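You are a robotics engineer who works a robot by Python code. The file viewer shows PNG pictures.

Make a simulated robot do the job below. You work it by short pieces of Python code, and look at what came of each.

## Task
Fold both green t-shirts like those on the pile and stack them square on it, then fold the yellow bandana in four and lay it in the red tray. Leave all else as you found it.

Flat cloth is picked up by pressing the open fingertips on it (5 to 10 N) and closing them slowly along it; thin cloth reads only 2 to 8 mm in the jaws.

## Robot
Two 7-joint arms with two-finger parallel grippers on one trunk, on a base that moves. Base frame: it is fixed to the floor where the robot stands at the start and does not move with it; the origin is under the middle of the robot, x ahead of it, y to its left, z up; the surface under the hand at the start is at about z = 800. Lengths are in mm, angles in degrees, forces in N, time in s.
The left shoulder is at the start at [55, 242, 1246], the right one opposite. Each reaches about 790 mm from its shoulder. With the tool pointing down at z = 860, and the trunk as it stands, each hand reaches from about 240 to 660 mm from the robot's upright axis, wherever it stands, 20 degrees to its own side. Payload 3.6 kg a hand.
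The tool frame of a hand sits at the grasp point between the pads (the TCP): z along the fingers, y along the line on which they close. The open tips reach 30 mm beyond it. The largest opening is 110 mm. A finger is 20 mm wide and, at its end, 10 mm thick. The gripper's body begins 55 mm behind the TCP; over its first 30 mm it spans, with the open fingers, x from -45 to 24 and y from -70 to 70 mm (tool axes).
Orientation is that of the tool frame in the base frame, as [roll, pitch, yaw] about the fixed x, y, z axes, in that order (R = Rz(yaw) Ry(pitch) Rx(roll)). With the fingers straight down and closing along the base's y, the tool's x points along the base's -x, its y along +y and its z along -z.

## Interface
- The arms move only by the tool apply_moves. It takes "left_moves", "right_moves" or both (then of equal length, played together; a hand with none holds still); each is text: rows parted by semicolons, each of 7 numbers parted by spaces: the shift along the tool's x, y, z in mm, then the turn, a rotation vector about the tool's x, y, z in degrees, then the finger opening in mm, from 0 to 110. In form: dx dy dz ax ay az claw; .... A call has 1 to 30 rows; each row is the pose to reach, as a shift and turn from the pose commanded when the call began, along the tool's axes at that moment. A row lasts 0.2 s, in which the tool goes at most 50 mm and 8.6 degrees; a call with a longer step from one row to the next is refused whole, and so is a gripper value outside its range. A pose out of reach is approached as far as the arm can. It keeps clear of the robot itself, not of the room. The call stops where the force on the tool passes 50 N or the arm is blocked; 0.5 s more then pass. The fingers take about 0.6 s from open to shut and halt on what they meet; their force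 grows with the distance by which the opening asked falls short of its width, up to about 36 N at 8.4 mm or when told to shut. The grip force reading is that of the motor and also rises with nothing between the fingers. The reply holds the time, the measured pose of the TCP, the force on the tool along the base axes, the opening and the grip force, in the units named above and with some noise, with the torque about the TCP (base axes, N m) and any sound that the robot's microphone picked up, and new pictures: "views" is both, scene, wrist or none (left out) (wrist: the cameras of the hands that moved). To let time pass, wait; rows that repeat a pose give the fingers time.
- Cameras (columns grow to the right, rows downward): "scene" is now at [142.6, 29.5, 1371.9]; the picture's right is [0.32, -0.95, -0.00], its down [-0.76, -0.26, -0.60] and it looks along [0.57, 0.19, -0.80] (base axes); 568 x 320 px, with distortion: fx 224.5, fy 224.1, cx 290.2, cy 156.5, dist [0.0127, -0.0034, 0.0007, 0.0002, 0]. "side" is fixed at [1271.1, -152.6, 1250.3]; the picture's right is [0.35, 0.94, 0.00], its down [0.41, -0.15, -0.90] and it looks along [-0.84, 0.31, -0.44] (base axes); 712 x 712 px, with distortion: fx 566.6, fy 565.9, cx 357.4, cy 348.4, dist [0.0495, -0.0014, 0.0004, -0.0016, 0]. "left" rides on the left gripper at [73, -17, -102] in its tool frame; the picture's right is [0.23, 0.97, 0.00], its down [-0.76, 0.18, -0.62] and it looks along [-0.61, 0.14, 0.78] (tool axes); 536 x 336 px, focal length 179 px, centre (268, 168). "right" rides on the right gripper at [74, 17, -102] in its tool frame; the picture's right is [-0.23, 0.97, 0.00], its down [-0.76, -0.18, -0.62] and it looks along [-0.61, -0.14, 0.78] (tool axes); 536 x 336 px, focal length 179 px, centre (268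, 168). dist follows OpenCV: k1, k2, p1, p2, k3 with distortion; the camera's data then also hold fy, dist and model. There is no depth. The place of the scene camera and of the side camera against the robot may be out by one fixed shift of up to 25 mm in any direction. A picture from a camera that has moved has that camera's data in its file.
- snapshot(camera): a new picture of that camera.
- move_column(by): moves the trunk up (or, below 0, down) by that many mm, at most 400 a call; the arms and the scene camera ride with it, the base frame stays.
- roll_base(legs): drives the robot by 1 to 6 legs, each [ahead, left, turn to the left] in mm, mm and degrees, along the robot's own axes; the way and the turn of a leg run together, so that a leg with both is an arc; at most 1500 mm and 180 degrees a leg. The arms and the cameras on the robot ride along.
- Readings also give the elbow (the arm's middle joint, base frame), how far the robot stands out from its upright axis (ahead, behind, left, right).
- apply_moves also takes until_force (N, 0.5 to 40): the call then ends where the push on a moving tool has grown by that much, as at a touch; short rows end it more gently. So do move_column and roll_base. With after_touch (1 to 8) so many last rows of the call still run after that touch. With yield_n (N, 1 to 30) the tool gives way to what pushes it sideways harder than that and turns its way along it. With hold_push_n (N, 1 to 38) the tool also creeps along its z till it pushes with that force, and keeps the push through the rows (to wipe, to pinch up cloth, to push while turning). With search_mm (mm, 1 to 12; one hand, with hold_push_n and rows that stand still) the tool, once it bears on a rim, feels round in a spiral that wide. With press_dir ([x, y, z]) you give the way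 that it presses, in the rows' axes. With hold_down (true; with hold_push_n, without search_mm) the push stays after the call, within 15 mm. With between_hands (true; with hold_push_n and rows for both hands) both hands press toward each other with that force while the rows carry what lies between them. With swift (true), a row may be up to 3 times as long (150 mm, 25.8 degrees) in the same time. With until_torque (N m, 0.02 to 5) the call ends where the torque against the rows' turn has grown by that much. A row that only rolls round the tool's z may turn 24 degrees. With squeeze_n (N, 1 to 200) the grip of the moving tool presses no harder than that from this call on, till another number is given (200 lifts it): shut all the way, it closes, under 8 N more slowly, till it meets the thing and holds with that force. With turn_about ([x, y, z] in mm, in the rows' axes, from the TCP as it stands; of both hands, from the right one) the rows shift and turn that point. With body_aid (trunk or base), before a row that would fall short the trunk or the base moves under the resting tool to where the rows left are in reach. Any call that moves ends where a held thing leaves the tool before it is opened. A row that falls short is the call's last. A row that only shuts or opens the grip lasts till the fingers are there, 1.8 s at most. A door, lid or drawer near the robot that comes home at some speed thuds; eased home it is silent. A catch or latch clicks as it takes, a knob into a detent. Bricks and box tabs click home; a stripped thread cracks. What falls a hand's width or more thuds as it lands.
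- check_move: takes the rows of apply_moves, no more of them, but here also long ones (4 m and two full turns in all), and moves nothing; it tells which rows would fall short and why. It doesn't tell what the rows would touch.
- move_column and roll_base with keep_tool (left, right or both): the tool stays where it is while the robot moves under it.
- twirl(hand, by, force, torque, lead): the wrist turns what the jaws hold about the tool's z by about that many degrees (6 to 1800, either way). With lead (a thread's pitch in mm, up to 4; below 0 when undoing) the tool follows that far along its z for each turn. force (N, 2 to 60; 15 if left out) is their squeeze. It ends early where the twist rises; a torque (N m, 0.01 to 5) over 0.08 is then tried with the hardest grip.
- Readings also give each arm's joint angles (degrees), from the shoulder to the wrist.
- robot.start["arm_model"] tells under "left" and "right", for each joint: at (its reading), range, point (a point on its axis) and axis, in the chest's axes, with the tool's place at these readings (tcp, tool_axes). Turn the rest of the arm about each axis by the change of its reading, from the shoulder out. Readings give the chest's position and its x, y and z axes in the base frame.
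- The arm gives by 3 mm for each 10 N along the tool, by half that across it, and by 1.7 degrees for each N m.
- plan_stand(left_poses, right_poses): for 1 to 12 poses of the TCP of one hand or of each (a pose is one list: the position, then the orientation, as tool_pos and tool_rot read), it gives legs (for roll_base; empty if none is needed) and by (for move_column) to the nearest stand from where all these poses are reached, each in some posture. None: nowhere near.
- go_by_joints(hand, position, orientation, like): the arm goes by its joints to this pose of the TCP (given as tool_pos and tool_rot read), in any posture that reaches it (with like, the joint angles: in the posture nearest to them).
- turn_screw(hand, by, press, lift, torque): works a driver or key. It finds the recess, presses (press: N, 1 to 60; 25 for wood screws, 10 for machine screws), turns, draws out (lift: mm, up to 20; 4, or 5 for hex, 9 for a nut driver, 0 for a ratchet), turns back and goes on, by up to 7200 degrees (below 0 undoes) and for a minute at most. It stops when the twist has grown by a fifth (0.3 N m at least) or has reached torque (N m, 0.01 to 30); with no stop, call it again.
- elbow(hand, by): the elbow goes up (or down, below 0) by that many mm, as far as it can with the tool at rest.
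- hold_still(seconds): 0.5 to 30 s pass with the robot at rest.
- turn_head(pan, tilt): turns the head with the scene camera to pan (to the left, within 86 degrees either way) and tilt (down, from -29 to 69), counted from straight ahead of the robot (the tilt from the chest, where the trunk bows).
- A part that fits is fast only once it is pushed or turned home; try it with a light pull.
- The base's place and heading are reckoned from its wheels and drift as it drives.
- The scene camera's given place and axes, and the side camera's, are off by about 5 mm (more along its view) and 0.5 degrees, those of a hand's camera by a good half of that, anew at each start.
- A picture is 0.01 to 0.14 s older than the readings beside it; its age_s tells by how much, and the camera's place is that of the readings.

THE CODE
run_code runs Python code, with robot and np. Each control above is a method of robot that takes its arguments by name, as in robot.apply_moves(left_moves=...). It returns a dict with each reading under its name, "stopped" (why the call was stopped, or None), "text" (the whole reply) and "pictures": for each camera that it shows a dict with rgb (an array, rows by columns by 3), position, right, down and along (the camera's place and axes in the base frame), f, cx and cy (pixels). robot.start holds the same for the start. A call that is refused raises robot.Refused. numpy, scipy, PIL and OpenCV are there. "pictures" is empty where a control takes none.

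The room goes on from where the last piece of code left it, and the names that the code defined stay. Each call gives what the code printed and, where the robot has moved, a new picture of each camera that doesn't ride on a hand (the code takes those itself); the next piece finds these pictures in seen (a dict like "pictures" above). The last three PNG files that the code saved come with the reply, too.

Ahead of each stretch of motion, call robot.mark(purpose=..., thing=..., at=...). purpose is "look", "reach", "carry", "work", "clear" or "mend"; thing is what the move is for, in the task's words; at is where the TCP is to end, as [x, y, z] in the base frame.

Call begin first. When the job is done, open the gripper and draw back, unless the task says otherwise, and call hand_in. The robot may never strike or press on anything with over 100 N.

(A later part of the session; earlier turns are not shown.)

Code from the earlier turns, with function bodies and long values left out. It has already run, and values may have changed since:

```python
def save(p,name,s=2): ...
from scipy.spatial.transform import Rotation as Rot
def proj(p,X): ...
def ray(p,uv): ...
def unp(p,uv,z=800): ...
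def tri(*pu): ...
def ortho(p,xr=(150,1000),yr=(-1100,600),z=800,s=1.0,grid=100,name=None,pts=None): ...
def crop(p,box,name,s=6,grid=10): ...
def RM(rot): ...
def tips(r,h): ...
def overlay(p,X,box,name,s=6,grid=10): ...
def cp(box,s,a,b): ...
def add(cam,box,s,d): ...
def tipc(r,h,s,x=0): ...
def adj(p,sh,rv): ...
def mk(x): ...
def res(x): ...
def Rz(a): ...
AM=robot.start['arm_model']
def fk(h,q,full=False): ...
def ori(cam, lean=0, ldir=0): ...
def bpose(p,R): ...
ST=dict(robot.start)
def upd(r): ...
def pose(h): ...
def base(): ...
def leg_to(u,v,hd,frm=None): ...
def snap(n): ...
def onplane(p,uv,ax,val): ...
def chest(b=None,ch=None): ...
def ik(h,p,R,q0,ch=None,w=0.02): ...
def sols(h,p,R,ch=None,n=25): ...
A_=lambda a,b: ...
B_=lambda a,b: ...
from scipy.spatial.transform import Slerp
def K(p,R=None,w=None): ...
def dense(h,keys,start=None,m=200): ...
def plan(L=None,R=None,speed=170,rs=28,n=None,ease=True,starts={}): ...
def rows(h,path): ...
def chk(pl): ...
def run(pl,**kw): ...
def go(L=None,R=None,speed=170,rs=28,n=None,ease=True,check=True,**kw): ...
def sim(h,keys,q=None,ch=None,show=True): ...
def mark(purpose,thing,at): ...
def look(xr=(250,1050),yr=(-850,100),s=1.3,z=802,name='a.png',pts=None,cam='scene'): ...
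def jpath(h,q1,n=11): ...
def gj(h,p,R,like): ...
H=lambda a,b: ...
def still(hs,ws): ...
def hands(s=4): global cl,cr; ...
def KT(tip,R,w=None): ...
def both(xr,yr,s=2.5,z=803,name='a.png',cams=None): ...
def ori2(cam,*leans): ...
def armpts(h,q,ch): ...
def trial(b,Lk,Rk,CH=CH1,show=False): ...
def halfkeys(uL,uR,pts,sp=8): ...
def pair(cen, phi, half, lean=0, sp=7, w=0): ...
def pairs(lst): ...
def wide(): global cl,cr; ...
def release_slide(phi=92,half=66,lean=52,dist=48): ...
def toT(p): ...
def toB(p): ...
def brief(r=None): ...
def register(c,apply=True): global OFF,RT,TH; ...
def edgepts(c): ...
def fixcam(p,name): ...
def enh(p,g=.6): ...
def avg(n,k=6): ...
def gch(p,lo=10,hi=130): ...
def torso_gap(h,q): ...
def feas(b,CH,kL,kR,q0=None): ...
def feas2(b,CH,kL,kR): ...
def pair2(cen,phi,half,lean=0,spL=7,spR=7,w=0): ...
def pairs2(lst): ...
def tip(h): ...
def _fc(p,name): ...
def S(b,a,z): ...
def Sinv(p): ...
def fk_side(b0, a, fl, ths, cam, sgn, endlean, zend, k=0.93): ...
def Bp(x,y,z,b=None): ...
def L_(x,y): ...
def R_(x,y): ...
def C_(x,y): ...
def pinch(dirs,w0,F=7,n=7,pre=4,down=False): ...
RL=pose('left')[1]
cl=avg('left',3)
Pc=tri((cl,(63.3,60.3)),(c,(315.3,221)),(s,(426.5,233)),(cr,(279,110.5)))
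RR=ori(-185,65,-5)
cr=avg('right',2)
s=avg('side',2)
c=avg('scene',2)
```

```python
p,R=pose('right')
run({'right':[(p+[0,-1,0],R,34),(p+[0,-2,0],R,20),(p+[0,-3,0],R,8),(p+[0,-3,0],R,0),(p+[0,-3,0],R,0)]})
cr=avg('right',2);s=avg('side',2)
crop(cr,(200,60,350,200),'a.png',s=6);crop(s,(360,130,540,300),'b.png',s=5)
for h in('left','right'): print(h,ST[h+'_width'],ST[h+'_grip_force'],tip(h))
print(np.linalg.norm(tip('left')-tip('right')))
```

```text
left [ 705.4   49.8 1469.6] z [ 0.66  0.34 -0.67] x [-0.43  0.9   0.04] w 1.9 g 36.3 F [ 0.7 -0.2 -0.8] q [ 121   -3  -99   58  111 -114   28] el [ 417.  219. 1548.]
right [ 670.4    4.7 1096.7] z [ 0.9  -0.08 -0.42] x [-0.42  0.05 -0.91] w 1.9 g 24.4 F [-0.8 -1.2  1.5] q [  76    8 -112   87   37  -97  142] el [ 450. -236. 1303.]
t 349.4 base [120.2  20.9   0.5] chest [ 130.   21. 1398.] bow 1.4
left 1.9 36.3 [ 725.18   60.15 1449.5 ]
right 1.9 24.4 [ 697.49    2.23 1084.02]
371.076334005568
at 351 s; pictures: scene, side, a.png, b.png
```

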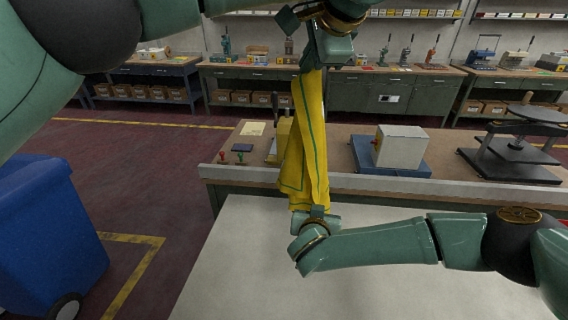

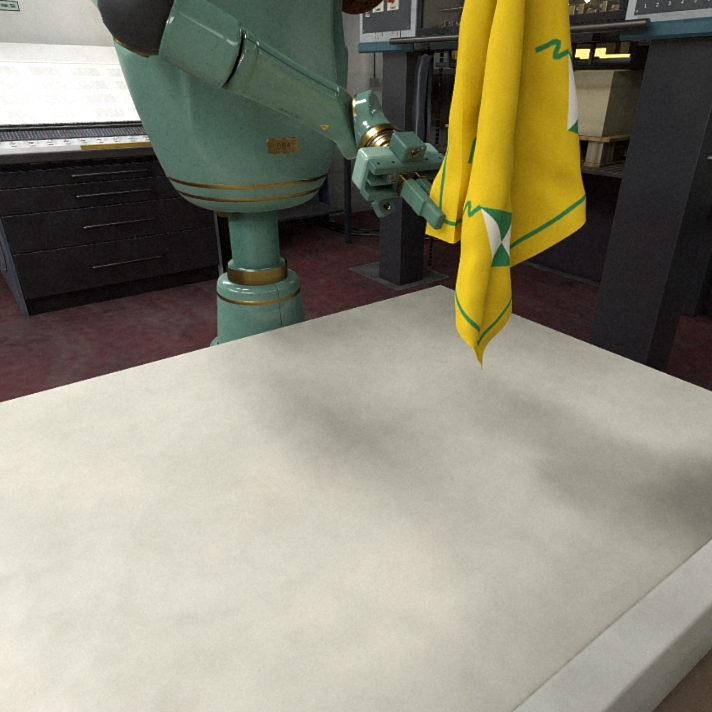

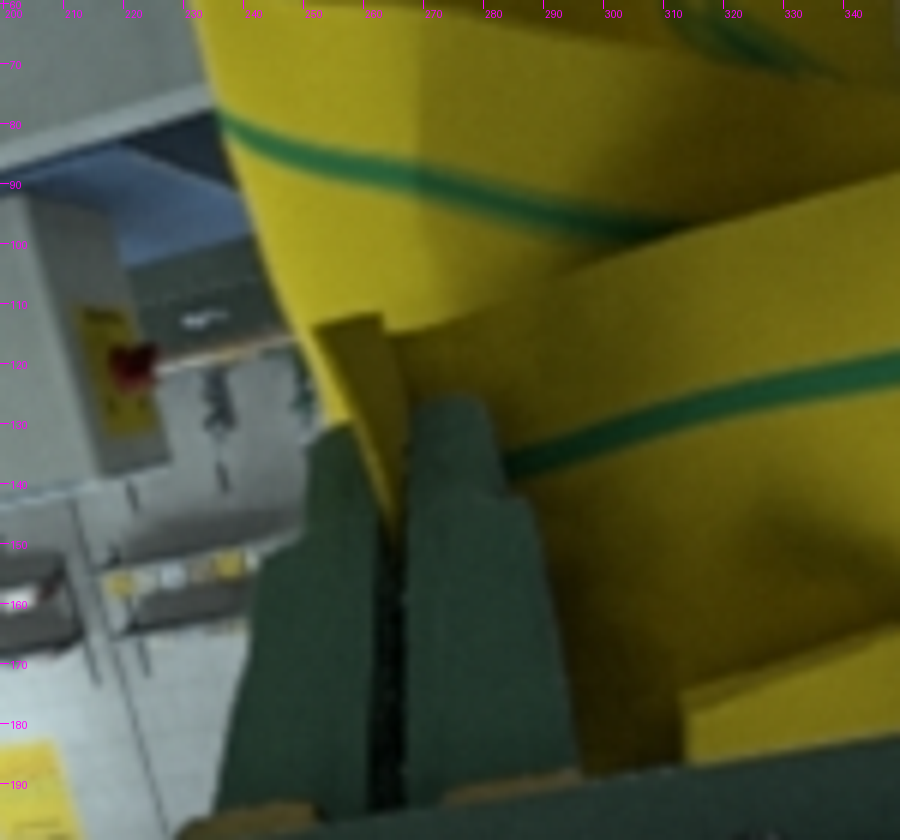

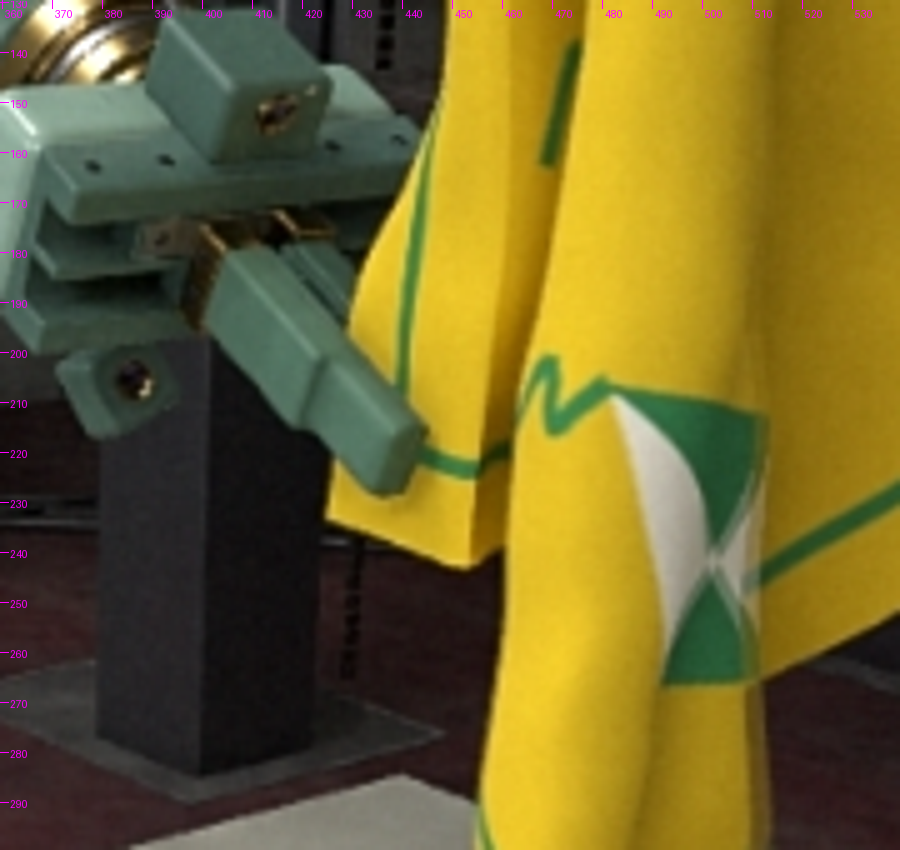

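```python
mark('work','yellow bandana: spread it by two corners',[560,21,1300])
RL0=pose('left')[1];RR0=pose('right')[1]
RL1=ori2(90,(14,0));RR1=ori2(-90,(14,0),(8,-90))
def slp(A,B,t): return Slerp([0,1],Rot.from_matrix([A,B]))(t).as_matrix()
L=[];R=[]
for cen,ang,ln,t in (([675,28,1270],32,358,.28),([615,22,1276],62,354,.64),([560,21,1280],90,364,1)):
    d=np.array([.05*(1-t),np.sin(np.radians(ang)),np.cos(np.radians(ang))]);d/=np.linalg.norm(d);cen=np.array(cen,float)
    L.append(KT(cen+d*ln/2,slp(RL0,RL1,t),0));R.append(KT(cen-d*ln/2,slp(RR0,RR1,t),0))
go(L=L,R=R,speed=170,rs=32)
c=avg('scene',2);s=avg('side',2);crop(c,(150,60,470,320),'a.png',s=3.5,grid=20);wide()
```

```text
20 rows: every row is in reach
left [ 551.8  202.2 1309.6] z [ 0.24  0.01 -0.97] x [-0.01  1.    0.01] w 1.9 g 36.8 F [ 0.4 -0.3  0.1] q [ 110   44  -94  114  126 -107   13] el [ 378.  460. 1473.]
right [ 552.5 -157.3 1309.3] z [ 0.24 -0.14 -0.96] x [ 0.01 -0.99  0.14] w 1.9 g 24.1 F [ 0.7 -0.4 -0.5] q [ 133   34 -123  114  128  -88    5] el [ 367. -374. 1567.]
t 355.9 base [120.2  20.9   0.5] chest [ 129.   21. 1399.] bow 1.4
at 359 s; pictures: scene, side, a.png, h.png
```

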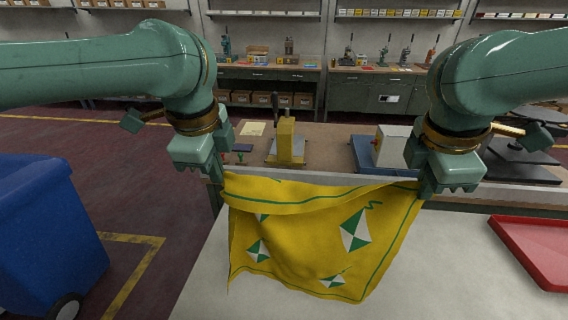

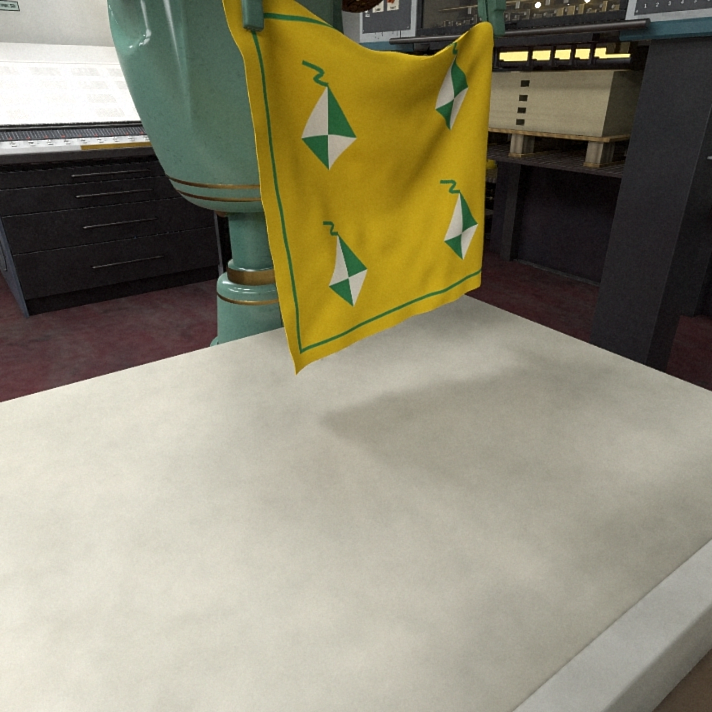

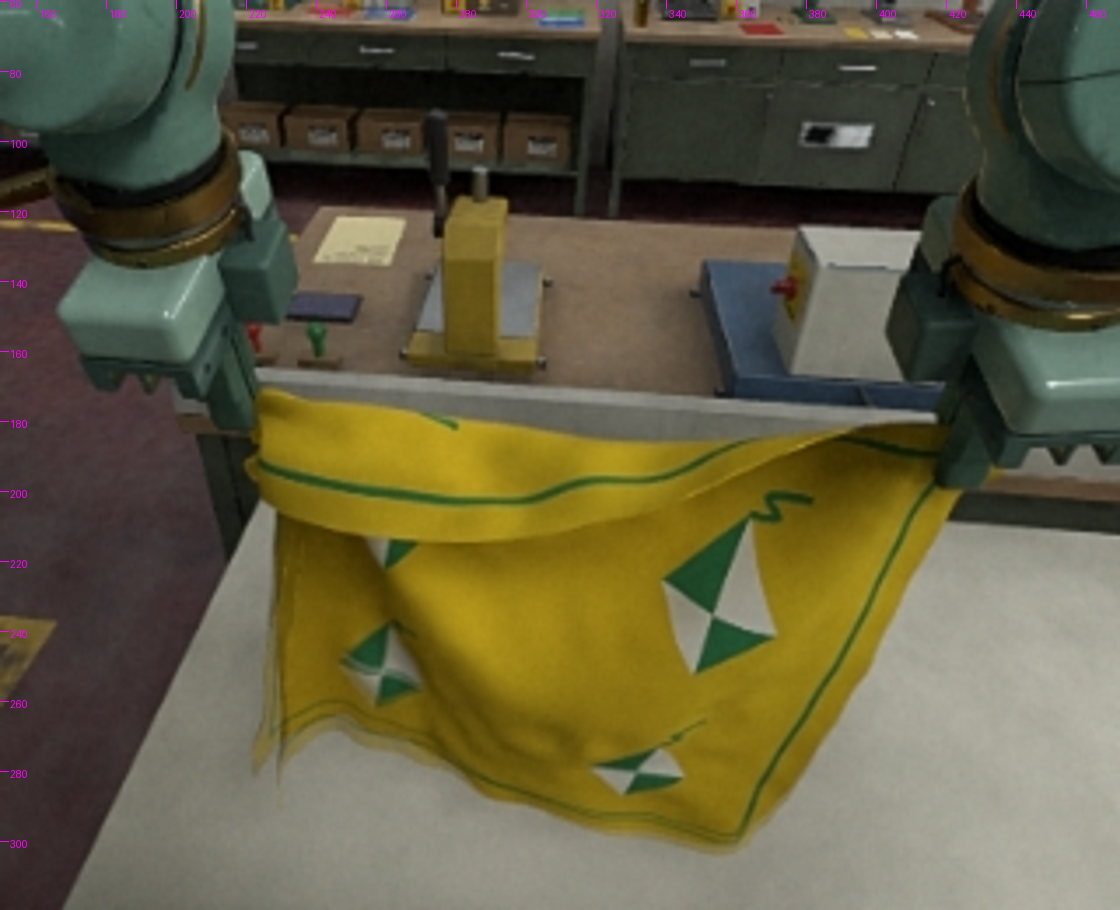

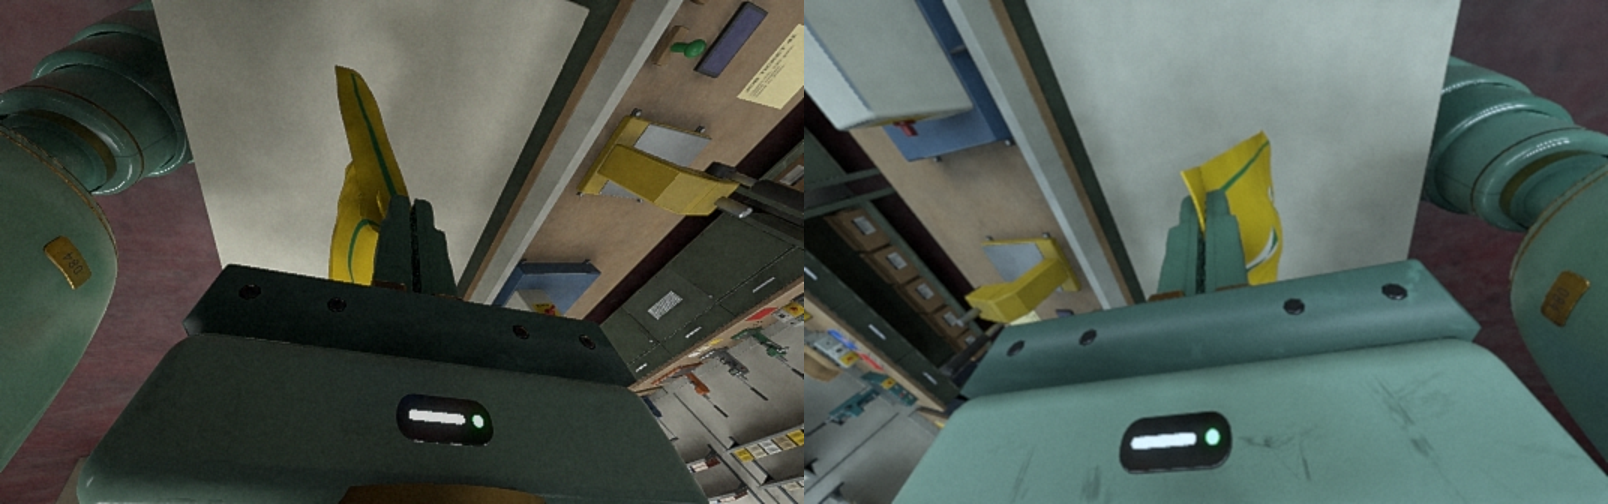

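```python
r=go(L=[KT([560,213,1280],RL1,0)],R=[KT([560,-171,1280],RR1,0)],speed=50,until_force=2.0)
print(np.linalg.norm(tip('left')-tip('right')))
c=snap('scene');s=snap('side');cl=snap('left');cr=snap('right')
crop(c,(190,150,450,320),'a.png',s=4.5,grid=10);crop(s,(200,0,520,400),'b.png',s=2.8,grid=20);hands()
```

```text
2 rows: every row is in reach
left [ 553.   213.  1308.9] z [ 0.24 -0.   -0.97] x [ 0.  1. -0.] w 1.9 g 36.1 F [ 0.3 -0.3 -0.3] q [ 109   46  -93  114  126 -106   11] el [ 371.  469. 1469.]
right [ 552.7 -166.2 1308.5] z [ 0.24 -0.14 -0.96] x [-0.   -0.99  0.14] w 1.9 g 24.3 F [ 0.2 -0.   0. ] q [ 133   36 -124  114  128  -88    5] el [ 364. -381. 1565.]
t 361.7 base [120.2  20.9   0.5] chest [ 130.   21. 1399.] bow 1.4
383.3305338216819
at 363 s; pictures: scene, side, a.png, b.png, h.png
```

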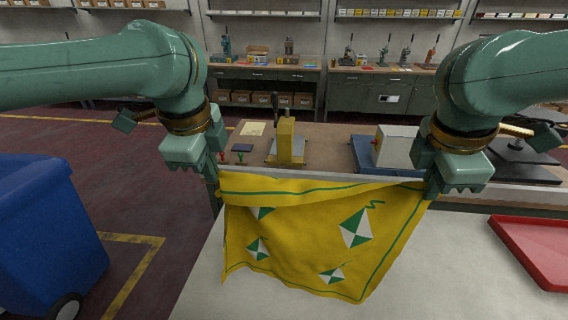

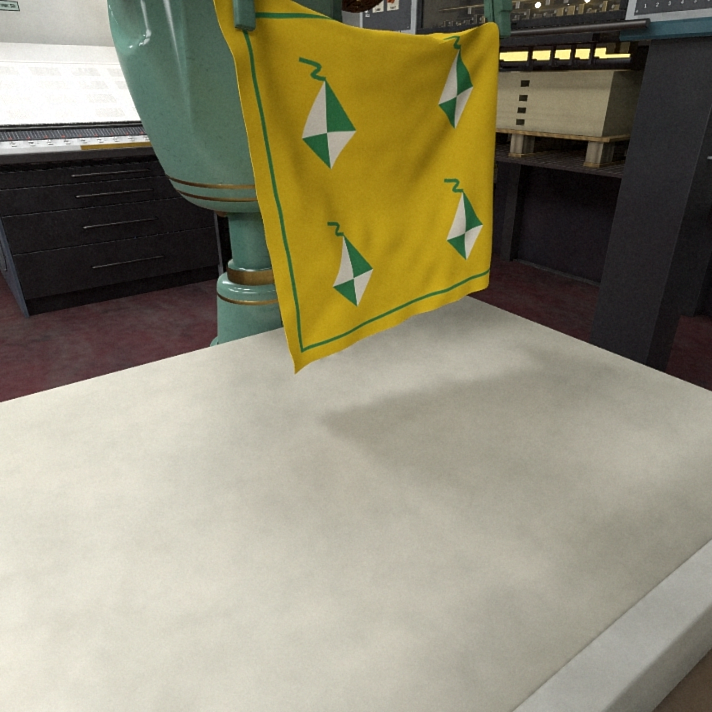

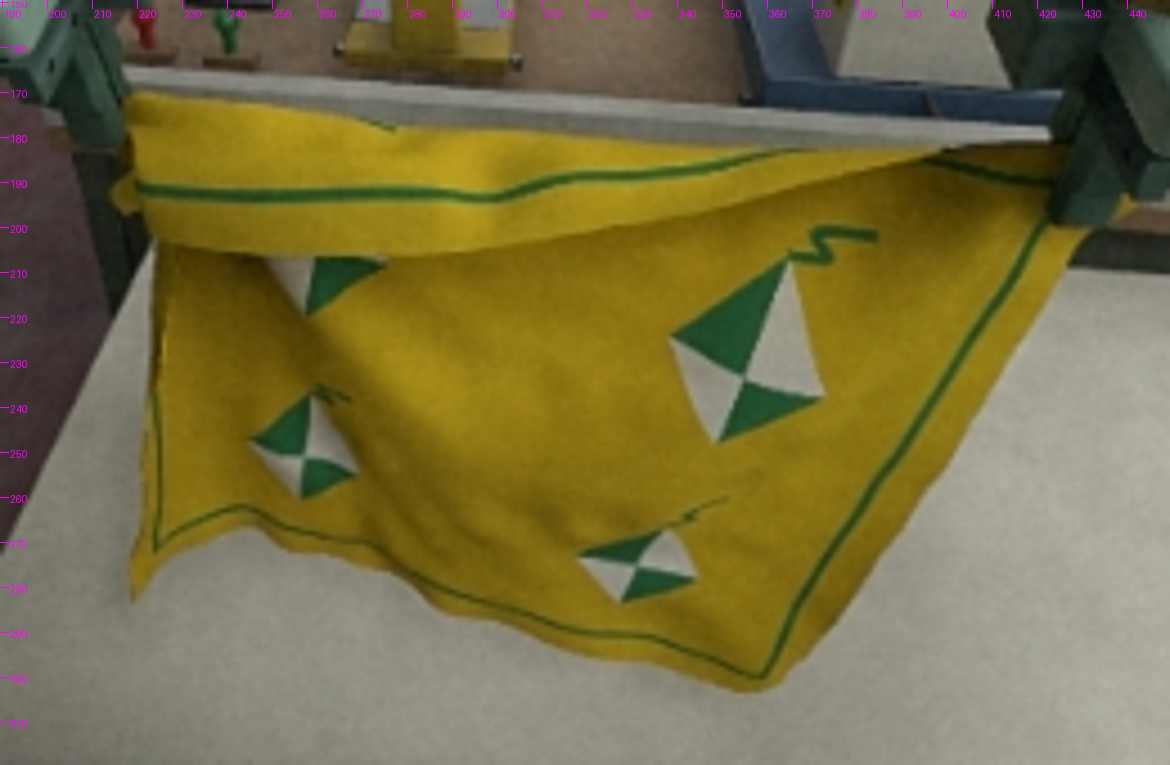

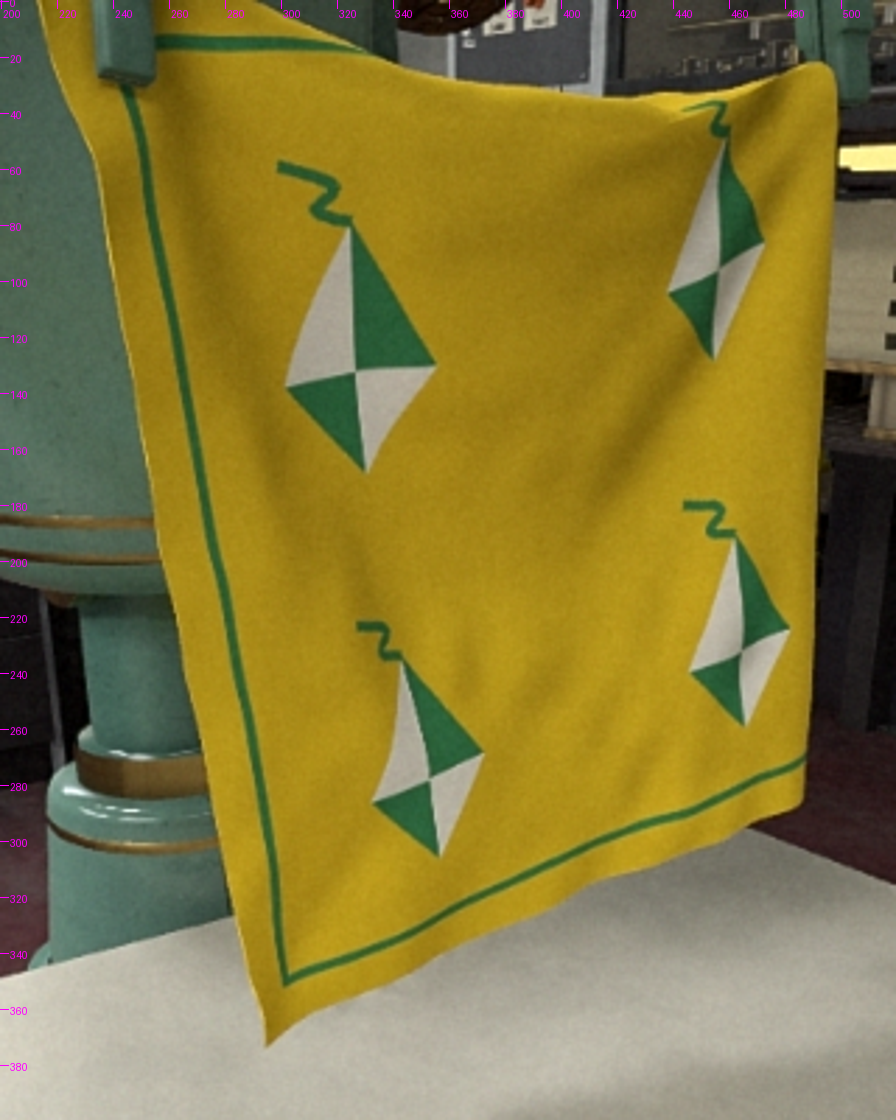

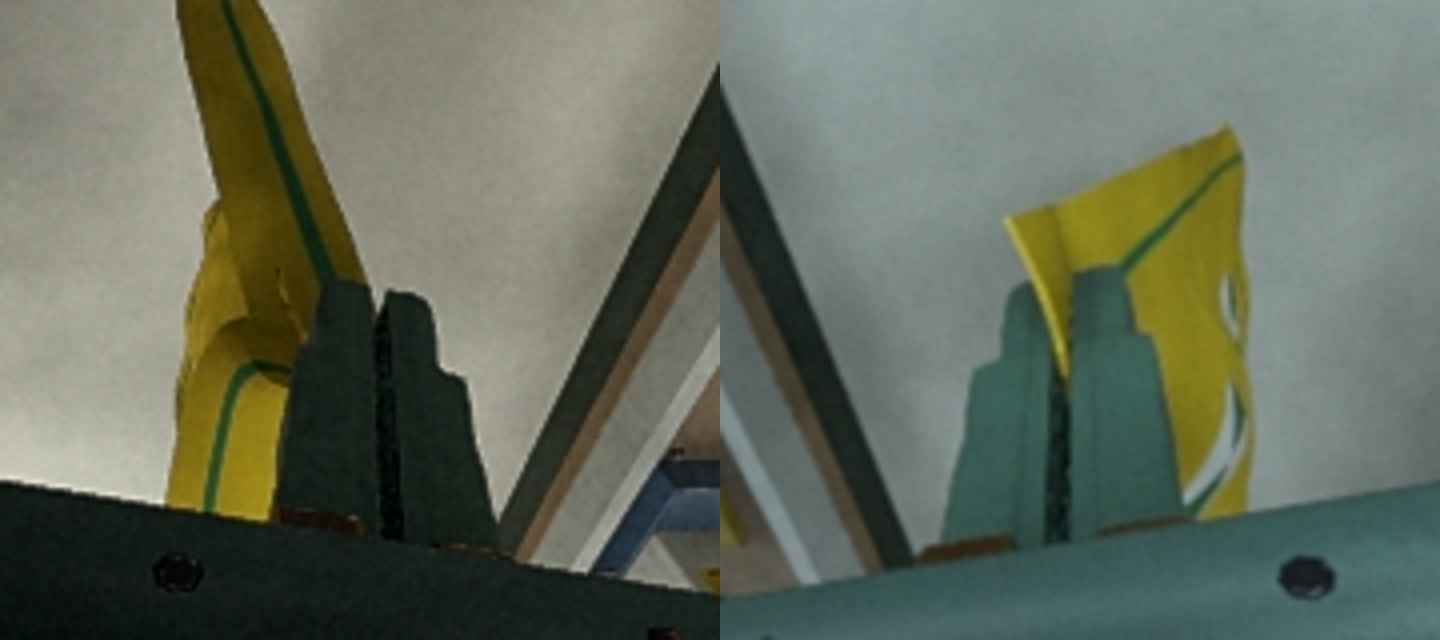

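```python
crop(cl,(190,20,300,200),'a.png',s=5);crop(cr,(240,70,340,200),'b.png',s=7)
A=tri((s,(294.5,373)),(c,(357,303)));print('low right',A,tri((s,(294.5,373)),(cr,(306.3,90.5))))
print('stripe low right',tri((s,(301.5,350.5)),(c,(358.7,300))))
print('low left',tri((c,(218.7,283)),(cl,(224,44.5))))
print('kites',tri((s,(326.3,132.3)),(c,(354.8,232.7))),tri((s,(353.2,277.7)),(c,(331,275))),tri((s,(464.3,232.5)),(c,(257.3,250.5))))
print('kite bottoms',tri((s,(330.5,167.5)),(c,(349,247.5))),tri((s,(454.5,127.5)),(c,(257.8,219))),tri((s,(356.5,305)),(c,(327,283))),tri((s,(465.5,258.5)),(c,(256,260.3))))
print(tip('left'),tip('right'))
```

```text
low right (array([ 563.8, -128.4,  862.2]), array([8.1, 8.1])) (array([ 570.5, -139.3,  868.3]), array([1.7, 1.7]))
stripe low right (array([ 560.1, -121. ,  893.3]), array([1.6, 1.6]))
low left (array([533. , 241.9, 961.5]), array([3.8, 3.8]))
kites (array([ 548.6,  -64.5, 1174.2]), array([1.6, 1.6])) (array([566.9, -37.9, 985.6]), array([1.1, 1.1])) (array([ 587.2,  152.8, 1025.5]), array([1., 1.]))
kite bottoms (array([ 545.3,  -58.3, 1131.5]), array([0.7, 0.7])) (array([ 565.1,  136.7, 1171.1]), array([0., 0.])) (array([568. , -32.4, 944. ]), array([1.7, 1.7])) (array([586.9, 159.7, 983.4]), array([0.2, 0.2]))
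[ 560.22  212.93 1279.79] [ 560.03 -170.4  1279.7 ]
at 363 s; pictures: a.png, b.png
```

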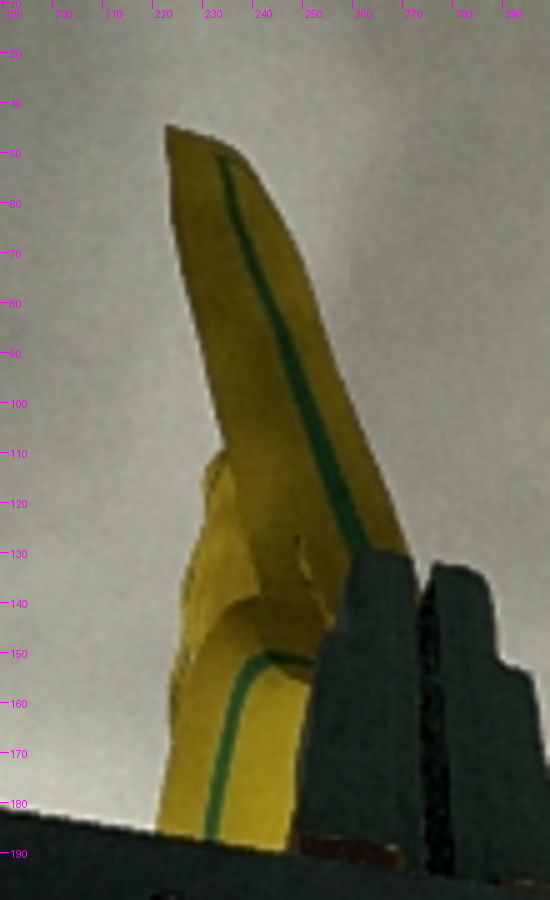

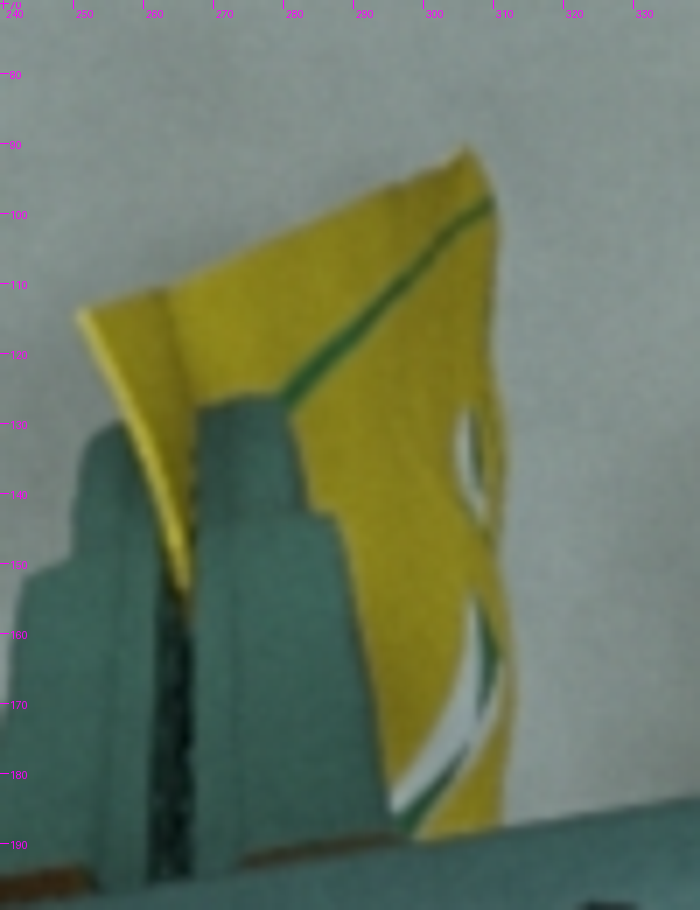

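```python
mark('mend','yellow bandana: take the left corner anew, the first grip holds a bunch',[640,30,1080])
RRh=ori(-3,68,-3);RLg=ori(185,60,5)
RL0=pose('left')[1];RR0=pose('right')[1]
Rk=[KT(p,slp(RR0,RRh,t),0) for p,t in (([600,-130,1350],.35),([660,-65,1425],.7),([715,-20,1465],1),([715,-20,1465],1),([715,-20,1465],1))]
Lk=[KT(p,slp(RL0,RLg,t),w) for p,t,w in (([565,190,1205],.33,0),([575,120,1145],.66,0),([615,55,1130],.95,0),([608,55,1122],.97,50),([565,50,1095],1,50))]
sim('left',Lk);sim('right',Rk[:3])
pl=plan(L=Lk,R=Rk,speed=170,rs=34)
if chk(pl):
    run(pl)
    upd(robot.hold_still(seconds=1.0))
    c=snap('scene');s=snap('side');crop(c,(230,20,400,280),'a.png',s=4);wide();crop(s,(300,0,682,420),'b.png',s=2.4,grid=20)
```

```text
left [ 551.  194. 1231.] [ 92  51 -92 128  89 -89  45] err 0.0 0.0 el [ 361.  491. 1402.]
left [ 554.  123. 1166.] [  72   37  -91  129   55 -102   94] err 0.0 0.0 el [ 395.  431. 1310.]
left [ 590.   54. 1146.] [  59   18  -87  111   40 -117  124] err 0.0 0.0 el [ 405.  334. 1238.]
left [ 582.   53. 1137.] [  57   17  -87  111   38 -119  127] err 0.0 0.0 el [ 400.  332. 1229.]
left [ 539.   48. 1110.] [  49   16  -89  114   33 -126  134] err 0.0 0.0 el [ 375.  323. 1193.]
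right [ 584. -122. 1374.] [ 137   25 -119  111  120  -96   -9] err 0.0 0.0 el [ 369. -325. 1599.]
right [ 636.  -58. 1442.] [ 136   16 -113  102  104  -97  -33] err 0.0 0.0 el [ 381. -279. 1604.]
right [ 687.  -19. 1476.] [ 132   15 -112   97   82  -84  -60] err 0.0 0.0 el [ 395. -271. 1590.]
19 rows: every row is in reach
left [ 538.6   47.4 1110.9] z [ 0.86  0.08 -0.5 ] x [-0.5  -0.04 -0.87] w 50.5 g 0.0 F [ 0.4 -0.1 -0.5] q [  57   16  -96  114   41 -129  143] el [ 398.  321. 1222.]
right [ 687.5  -20.  1477.3] z [ 0.92 -0.05 -0.38] x [ 0.38 -0.03  0.93] w 1.9 g 24.2 F [-0.7 -1.   1.3] q [ 128   16 -108   97   81  -88  -61] el [ 403. -278. 1576.]
t 367.5 base [120.2  20.9   0.5] chest [ 130.   20. 1398.] bow 1.4
at 371 s; pictures: scene, side, a.png, h.png, b.png
```

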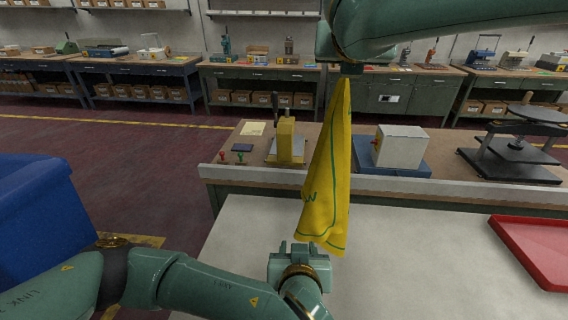

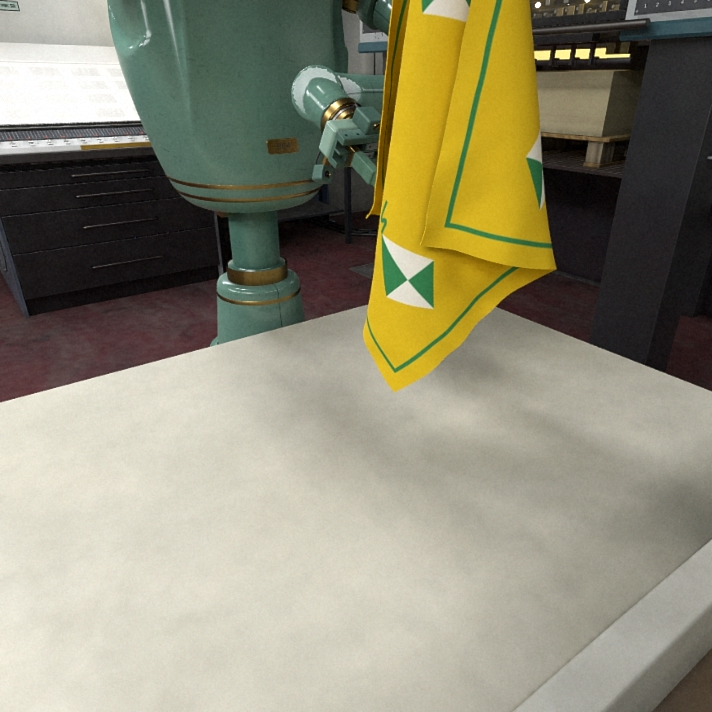

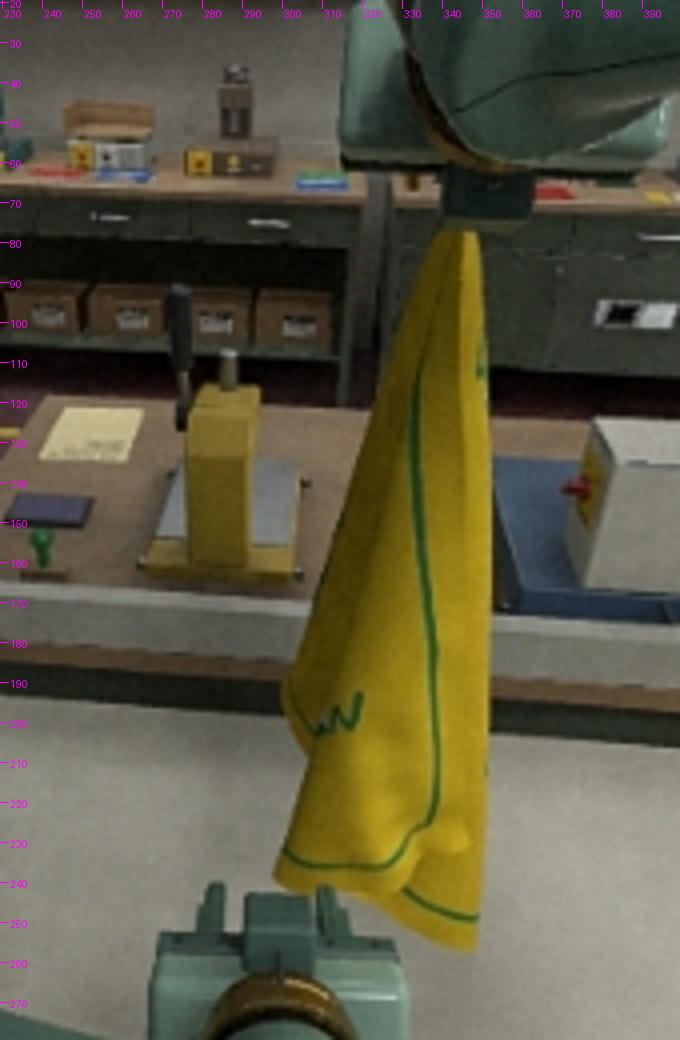

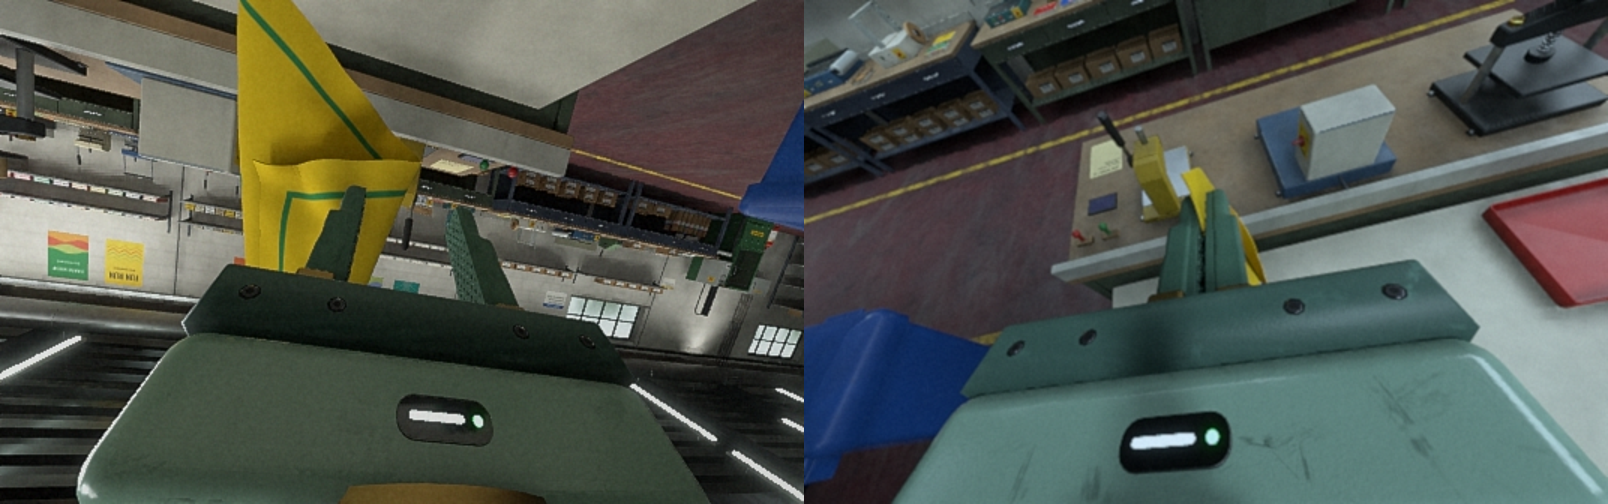

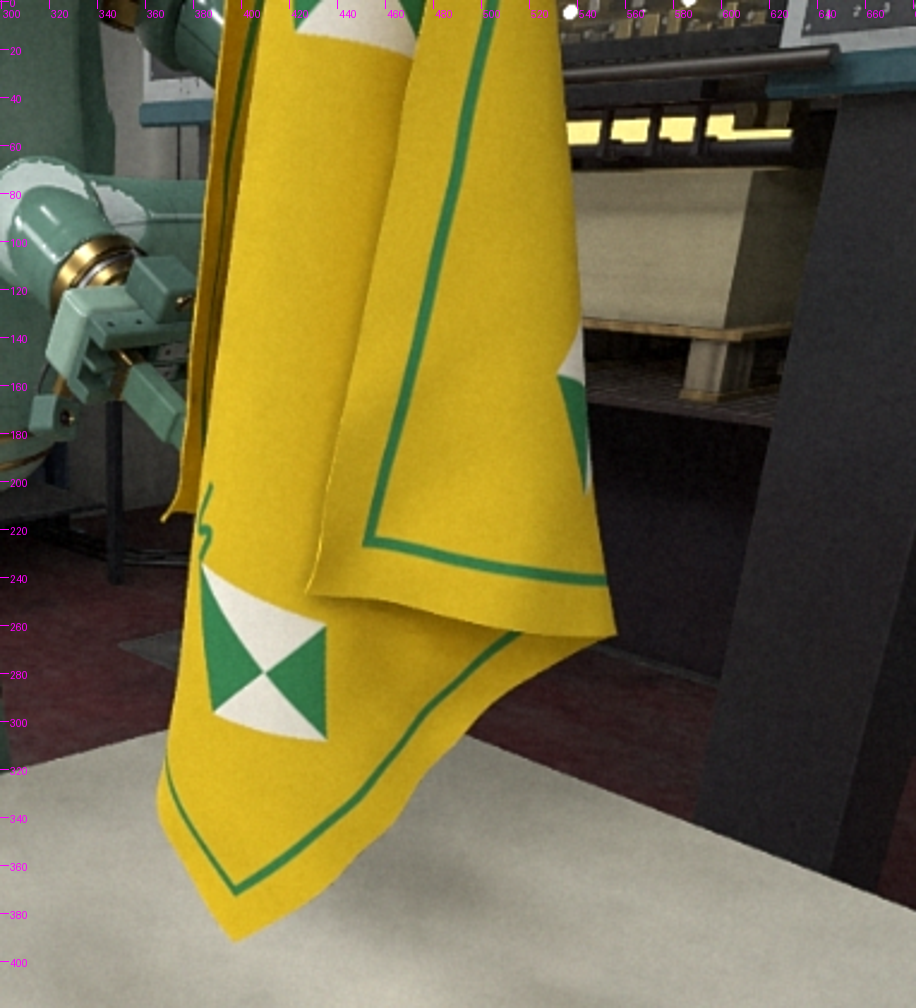

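```python
c=avg('scene',3);s=avg('side',3);cl=avg('left',3)
crop(c,(290,180,365,265),'a.png',s=11,grid=5);crop(cl,(150,80,300,190),'b.png',s=7)
print('corner',tri((cl,(168.5,106)),(c,(346.5,231)),(s,(366.5,216.5))))
print('stripe corner',tri((cl,(192,129.5)),(c,(337.5,225))))
print('flap left end',tri((cl,(279.5,107)),(c,(297.8,238))))
print('lowest',tri((s,(397,391)),(c,(348,257))))
```

```text
corner (array([ 628.2,  -60.4, 1082.4]), array([9. , 7.4, 2.5]))
stripe corner (array([ 631. ,  -35. , 1099.4]), array([8.9, 8.9]))
flap left end (array([ 609.4,   56.8, 1058.9]), array([5.1, 5.1]))
lowest (array([704.3, -92.6, 882.5]), array([19., 19.]))
at 374 s; pictures: a.png, b.png
```

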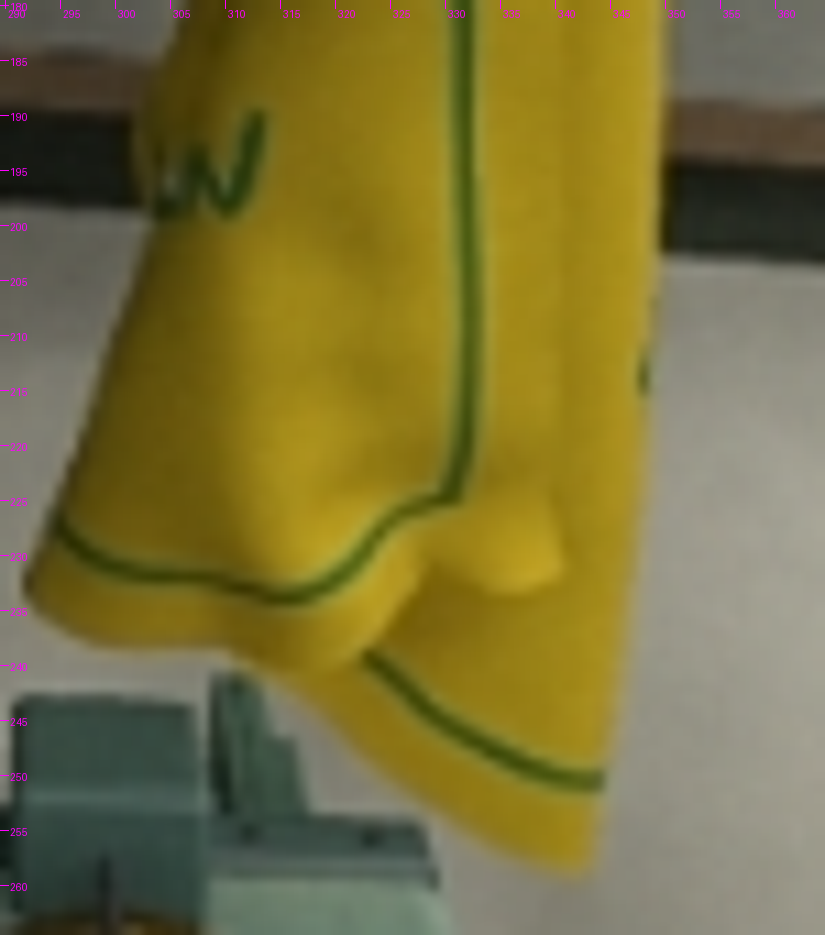

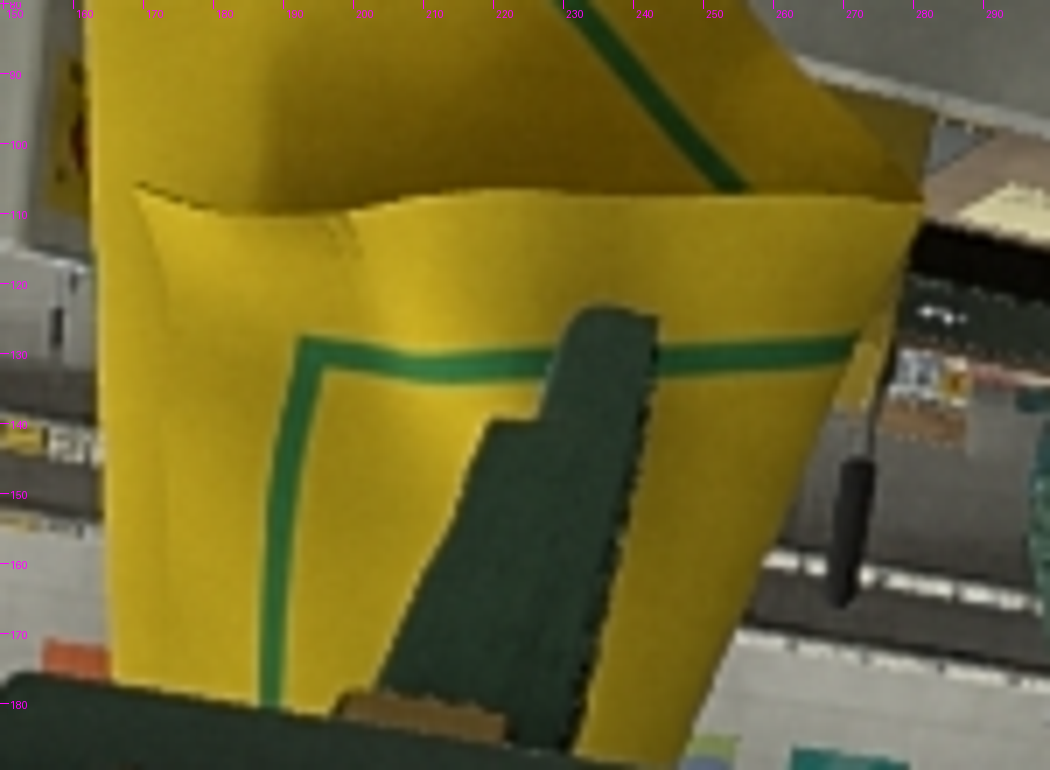

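```python
qR0=np.array(ST['right_joint angles']);qL0=np.array(ST['left_joint angles']);res=[]
lo,hi=np.array(AM['right']['range']).T
for LR in (45,58):
  for T in (-55,-70,-85):
    for x in (500,560,620):
      for y in (-180,-120,-60):
        z=1430
        k=KT(Bp(x,y,z),ori(T-3,LR,T-3),0);qR,eR,aR,_=ik('right',k[0],k[1],qR0+[0,-20,0,0,0,-30,0])
        if eR>1: continue
        off=Rz(T)@np.array([-87,-38,-383.]);P=Bp(x,y,z)+off;fh=99+T;hd=fh-22
        d=np.array([np.cos(np.radians(fh)),np.sin(np.radians(fh)),0])
        kl=KT(P+28*d+[0,0,18],ori(180+hd,58,hd),0);qL,eL,aL,_=ik('left',kl[0],kl[1],qL0)
        if eL>1: continue
        res.append((LR,T,x,y,int(min((qR-lo).min(),(hi-qR).min())),int(min((qL-lo).min(),(hi-qL).min())),int(torso_gap('right',qR)),int(torso_gap('left',qL)),qR.round().astype(int).tolist(),qL.round().astype(int).tolist()))
for r_ in res: print(r_)
```

```text
(45, -55, 500, -180, 19, 2, 105, 27, [143, 9, -127, 88, 142, -117, -25], [49, -20, -90, 68, 42, -135, 152])
(45, -55, 500, -120, 16, 14, 73, 35, [141, 0, -125, 79, 148, -120, -23], [46, -8, -87, 85, 42, -142, 153])
(45, -55, 500, -60, 10, 19, 49, 39, [138, -10, -123, 66, 153, -126, -21], [44, 3, -85, 97, 42, -144, 152])
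(45, -55, 560, -120, 20, 13, 99, 76, [129, -3, -119, 60, 140, -128, -28], [56, -9, -91, 74, 43, -126, 147])
(45, -55, 560, -60, 8, 24, 77, 92, [124, -14, -114, 43, 141, -136, -27], [55, 2, -90, 87, 44, -129, 148])
(45, -55, 620, -120, 9, 10, 97, 87, [113, -14, -94, 24, 110, -134, -46], [62, -13, -93, 58, 41, -108, 138])
(45, -70, 500, -180, 7, 14, 77, 55, [142, 0, -135, 75, 156, -123, -18], [57, -8, -97, 83, 40, -120, 141])
(45, -70, 500, -120, 1, 25, 55, 47, [139, -9, -133, 64, 163, -130, -14], [57, 3, -97, 96, 40, -123, 143])
(45, -70, 560, -180, 14, 13, 105, 88, [129, -2, -128, 53, 150, -134, -21], [62, -10, -98, 72, 38, -105, 133])
(45, -70, 560, -120, 10, 24, 85, 104, [124, -13, -124, 37, 154, -144, -17], [62, 2, -98, 86, 38, -108, 135])
(58, -55, 500, -180, 14, 2, 74, 27, [146, 2, -133, 92, 137, -116, -19], [49, -20, -90, 68, 42, -135, 152])
(58, -55, 500, -120, 16, 14, 45, 35, [143, -7, -131, 82, 143, -120, -18], [46, -8, -87, 85, 42, -142, 153])
(58, -55, 500, -60, 6, 19, 25, 39, [140, -17, -129, 69, 150, -126, -18], [44, 3, -85, 97, 42, -144, 152])
(58, -55, 560, -120, 16, 13, 83, 76, [131, -7, -126, 65, 135, -127, -23], [56, -9, -91, 74, 43, -126, 147])
(58, -55, 560, -60, 5, 24, 65, 92, [125, -17, -122, 49, 138, -135, -23], [55, 2, -90, 87, 44, -129, 148])
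(58, -55, 620, -120, 11, 10, 105, 87, [114, -11, -107, 38, 112, -135, -36], [62, -13, -93, 58, 41, -108, 138])
(58, -70, 500, -180, 5, 14, 50, 55, [143, -7, -141, 78, 153, -123, -15], [57, -8, -97, 83, 40, -120, 141])
(58, -70, 500, -120, 2, 25, 31, 47, [140, -16, -140, 66, 161, -130, -13], [57, 3, -97, 96, 40, -123, 143])
(58, -70, 560, -180, 11, 13, 89, 88, [130, -7, -135, 57, 146, -133, -18], [62, -10, -98, 72, 38, -105, 133])
(58, -70, 560, -120, 5, 24, 74, 104, [124, -17, -132, 40, 151, -144, -16], [62, 2, -98, 86, 38, -108, 135])
at 374 s; pictures: none, as the robot has not moved
```

```python
Lk=[KT(Bp(432,-85,1080),ori(188,52,8),50)];Rk=[KT(Bp(560,-160,1435),ori(-71,58,-71),0)]
q=sim('left',Lk);print(torso_gap('left',q));sim('right',Rk)
go(L=Lk,R=Rk,speed=120,rs=26)
upd(robot.hold_still(seconds=2.0))
c=snap('scene');s=snap('side');crop(c,(280,40,450,300),'a.png',s=4);wide();crop(s,(150,0,532,460),'b.png',s=2.3,grid=20)
```

```text
left [ 530.  -64. 1098.] [  54   -6  -90   93   48 -131  143] err 0.0 0.0 el [ 389.  205. 1209.]
41.1811572769041
right [ 673. -110. 1451.] [ 131  -11 -138   55  148 -130  -22] err 0.0 0.0 el [ 397. -140. 1575.]
15 rows: every row is in reach
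left [ 529.5  -64.4 1098.6] z [ 0.78  0.11 -0.62] x [-0.61 -0.09 -0.79] w 50.5 g 0.0 F [-0.1 -0.5  0. ] q [  54   -6  -90   93   48 -131  143] el [ 389.  204. 1209.]
right [ 674.1 -110.  1451. ] z [ 0.28 -0.81 -0.52] x [ 0.17 -0.5   0.85] w 1.9 g 24.0 F [ 0.8 -2.   1.2] q [ 128   -8 -129   55  145 -139  -15] el [ 409. -153. 1565.]
t 377.7 base [120.2  20.9   0.5] chest [ 130.   21. 1398.] bow 1.4
at 382 s; pictures: scene, side, a.png, h.png, b.png
```

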